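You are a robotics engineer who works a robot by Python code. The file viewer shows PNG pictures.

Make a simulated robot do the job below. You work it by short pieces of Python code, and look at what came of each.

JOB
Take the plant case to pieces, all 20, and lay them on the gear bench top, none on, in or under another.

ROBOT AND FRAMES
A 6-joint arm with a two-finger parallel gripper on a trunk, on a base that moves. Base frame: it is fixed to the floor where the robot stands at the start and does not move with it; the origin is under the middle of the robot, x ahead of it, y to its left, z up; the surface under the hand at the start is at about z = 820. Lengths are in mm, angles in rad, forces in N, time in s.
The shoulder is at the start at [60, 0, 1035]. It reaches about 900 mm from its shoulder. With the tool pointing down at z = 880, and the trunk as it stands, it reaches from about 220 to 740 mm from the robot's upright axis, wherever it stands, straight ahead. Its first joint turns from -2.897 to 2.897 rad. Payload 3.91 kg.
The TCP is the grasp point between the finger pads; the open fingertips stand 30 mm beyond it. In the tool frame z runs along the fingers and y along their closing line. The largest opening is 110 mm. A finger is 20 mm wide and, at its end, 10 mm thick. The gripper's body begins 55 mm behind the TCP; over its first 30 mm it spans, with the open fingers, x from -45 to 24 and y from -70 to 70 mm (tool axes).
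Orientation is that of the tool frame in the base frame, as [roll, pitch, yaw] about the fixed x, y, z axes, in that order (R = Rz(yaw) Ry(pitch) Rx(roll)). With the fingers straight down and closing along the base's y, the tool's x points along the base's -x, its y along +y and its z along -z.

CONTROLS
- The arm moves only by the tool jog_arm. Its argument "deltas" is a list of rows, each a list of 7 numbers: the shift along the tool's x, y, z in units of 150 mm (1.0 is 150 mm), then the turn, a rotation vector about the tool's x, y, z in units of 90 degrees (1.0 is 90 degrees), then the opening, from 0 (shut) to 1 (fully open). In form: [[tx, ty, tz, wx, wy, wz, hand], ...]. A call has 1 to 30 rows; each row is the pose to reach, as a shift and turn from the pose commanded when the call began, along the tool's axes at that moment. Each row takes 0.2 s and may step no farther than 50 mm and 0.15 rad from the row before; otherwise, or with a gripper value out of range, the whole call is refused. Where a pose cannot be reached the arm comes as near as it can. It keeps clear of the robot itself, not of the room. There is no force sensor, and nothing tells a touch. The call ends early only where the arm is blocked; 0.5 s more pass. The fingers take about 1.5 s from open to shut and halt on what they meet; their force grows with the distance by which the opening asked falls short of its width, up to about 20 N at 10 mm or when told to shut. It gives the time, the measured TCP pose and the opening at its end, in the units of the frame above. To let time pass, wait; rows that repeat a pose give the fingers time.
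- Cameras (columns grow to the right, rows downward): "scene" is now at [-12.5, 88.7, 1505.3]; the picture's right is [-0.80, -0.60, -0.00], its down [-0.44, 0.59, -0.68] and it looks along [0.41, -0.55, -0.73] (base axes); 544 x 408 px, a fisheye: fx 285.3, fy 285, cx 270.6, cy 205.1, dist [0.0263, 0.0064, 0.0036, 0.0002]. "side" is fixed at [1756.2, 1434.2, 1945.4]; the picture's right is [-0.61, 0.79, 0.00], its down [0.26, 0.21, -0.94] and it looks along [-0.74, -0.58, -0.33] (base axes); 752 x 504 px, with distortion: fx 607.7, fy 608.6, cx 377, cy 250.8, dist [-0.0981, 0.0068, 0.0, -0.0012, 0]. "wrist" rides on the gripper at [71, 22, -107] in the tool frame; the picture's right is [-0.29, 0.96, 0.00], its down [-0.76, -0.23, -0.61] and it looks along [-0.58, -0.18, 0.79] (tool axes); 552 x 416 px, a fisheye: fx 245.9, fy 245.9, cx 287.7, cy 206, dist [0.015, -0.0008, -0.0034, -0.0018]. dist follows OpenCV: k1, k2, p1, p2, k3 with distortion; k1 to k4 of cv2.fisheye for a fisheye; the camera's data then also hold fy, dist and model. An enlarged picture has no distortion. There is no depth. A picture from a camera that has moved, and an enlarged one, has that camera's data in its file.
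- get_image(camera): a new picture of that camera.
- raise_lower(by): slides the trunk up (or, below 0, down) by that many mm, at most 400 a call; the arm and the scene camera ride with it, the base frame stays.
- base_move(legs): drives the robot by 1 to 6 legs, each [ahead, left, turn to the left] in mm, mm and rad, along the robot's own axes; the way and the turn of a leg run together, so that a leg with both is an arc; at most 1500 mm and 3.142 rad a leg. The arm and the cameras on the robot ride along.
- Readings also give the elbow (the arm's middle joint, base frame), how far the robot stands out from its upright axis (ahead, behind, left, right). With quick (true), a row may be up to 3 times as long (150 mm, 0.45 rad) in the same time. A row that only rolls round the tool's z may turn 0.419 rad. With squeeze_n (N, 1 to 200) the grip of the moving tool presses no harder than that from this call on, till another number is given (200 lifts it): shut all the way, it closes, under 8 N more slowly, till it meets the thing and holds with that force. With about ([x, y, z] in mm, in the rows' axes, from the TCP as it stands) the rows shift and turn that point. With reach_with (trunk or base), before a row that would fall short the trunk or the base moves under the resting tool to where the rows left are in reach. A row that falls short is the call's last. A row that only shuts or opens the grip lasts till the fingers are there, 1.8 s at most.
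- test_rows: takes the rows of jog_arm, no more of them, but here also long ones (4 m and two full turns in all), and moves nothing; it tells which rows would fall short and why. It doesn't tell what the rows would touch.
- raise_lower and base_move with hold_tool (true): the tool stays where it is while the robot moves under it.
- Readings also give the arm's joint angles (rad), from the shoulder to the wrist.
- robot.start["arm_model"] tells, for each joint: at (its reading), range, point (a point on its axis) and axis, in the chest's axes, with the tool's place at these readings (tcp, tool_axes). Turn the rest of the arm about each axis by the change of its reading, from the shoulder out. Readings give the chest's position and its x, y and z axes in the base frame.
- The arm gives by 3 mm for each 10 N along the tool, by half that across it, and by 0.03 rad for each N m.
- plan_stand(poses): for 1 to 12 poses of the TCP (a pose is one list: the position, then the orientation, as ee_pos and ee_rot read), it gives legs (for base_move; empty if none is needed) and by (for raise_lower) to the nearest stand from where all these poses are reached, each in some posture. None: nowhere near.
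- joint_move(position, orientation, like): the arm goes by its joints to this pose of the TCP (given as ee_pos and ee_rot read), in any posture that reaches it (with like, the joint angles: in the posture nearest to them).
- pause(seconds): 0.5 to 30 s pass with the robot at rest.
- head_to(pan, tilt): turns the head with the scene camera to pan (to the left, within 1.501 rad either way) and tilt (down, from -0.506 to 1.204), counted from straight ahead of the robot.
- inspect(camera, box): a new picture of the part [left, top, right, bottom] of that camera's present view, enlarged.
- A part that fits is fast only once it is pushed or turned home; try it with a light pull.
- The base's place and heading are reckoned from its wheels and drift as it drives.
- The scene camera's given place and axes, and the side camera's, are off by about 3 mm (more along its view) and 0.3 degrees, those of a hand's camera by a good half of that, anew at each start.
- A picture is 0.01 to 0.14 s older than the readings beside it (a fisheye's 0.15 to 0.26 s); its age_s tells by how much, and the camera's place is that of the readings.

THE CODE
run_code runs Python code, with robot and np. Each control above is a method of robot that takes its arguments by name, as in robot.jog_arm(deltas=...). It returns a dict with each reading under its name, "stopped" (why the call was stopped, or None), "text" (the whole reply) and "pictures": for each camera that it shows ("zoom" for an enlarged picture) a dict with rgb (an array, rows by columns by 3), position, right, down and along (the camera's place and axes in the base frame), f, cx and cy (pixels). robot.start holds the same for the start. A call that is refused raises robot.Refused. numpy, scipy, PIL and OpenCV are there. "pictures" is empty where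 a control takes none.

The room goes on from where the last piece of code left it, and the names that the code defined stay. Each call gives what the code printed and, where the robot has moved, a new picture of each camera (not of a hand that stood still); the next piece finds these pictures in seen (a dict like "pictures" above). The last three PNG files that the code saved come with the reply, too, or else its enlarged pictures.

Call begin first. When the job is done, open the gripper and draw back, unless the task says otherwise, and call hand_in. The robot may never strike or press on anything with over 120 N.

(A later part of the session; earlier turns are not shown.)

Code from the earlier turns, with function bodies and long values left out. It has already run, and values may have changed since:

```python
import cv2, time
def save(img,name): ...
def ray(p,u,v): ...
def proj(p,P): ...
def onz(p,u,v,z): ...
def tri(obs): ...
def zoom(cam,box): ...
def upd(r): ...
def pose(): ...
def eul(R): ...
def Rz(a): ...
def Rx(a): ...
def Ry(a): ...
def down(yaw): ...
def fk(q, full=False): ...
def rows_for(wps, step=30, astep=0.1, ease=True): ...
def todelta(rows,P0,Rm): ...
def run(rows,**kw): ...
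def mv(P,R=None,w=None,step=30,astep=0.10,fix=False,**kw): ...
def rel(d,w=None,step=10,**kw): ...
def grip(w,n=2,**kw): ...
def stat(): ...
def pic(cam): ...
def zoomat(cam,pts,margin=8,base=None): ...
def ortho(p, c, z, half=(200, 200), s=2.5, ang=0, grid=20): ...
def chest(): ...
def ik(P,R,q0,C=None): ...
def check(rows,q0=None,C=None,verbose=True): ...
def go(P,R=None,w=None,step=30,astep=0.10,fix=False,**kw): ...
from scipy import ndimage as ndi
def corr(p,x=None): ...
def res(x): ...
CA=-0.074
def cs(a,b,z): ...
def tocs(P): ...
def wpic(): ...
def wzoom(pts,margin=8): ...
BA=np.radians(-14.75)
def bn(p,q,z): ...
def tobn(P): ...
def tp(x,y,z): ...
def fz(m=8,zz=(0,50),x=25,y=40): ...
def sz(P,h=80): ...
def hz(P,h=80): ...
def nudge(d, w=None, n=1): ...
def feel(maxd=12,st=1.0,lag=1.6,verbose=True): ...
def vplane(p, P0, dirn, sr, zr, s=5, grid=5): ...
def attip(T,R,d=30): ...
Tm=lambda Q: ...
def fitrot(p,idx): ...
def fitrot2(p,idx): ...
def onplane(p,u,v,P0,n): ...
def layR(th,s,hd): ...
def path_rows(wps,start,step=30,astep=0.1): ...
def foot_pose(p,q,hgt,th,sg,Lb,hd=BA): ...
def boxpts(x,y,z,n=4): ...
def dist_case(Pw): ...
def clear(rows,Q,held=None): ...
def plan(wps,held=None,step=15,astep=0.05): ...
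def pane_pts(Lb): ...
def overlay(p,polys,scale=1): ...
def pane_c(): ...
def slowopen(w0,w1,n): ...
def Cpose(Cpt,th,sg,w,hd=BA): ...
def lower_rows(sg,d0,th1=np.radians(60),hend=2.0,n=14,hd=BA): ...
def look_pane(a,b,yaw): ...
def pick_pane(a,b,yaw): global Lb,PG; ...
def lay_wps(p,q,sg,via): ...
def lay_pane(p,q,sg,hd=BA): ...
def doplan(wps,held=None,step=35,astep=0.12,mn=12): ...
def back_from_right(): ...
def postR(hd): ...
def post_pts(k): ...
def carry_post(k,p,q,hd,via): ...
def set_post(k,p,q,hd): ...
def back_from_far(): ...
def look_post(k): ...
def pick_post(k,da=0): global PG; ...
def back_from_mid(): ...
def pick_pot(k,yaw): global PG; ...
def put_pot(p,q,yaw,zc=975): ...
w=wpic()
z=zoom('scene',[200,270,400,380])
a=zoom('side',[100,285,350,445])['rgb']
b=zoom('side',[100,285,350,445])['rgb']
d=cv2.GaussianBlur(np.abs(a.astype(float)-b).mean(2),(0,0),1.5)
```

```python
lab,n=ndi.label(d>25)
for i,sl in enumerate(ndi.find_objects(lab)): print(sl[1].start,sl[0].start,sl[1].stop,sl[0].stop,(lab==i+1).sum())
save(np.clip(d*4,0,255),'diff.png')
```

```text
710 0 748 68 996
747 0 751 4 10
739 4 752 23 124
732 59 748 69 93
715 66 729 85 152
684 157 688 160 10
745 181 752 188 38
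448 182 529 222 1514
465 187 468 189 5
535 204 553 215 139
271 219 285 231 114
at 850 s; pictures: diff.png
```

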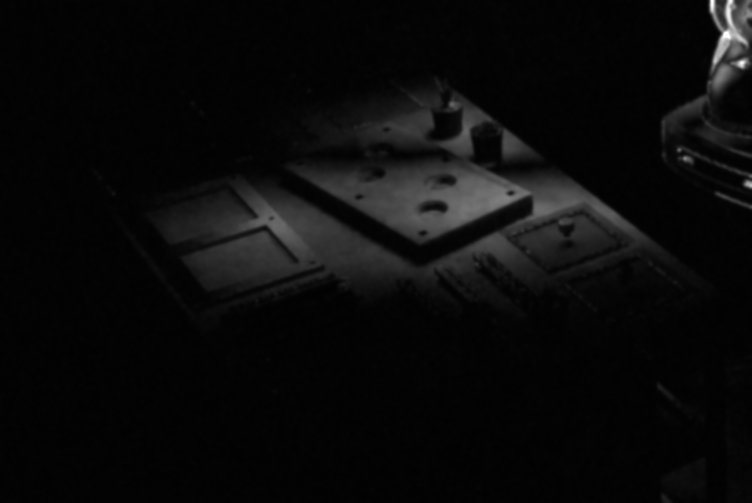

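Request:
hand_in()

```text
Handed in.
```

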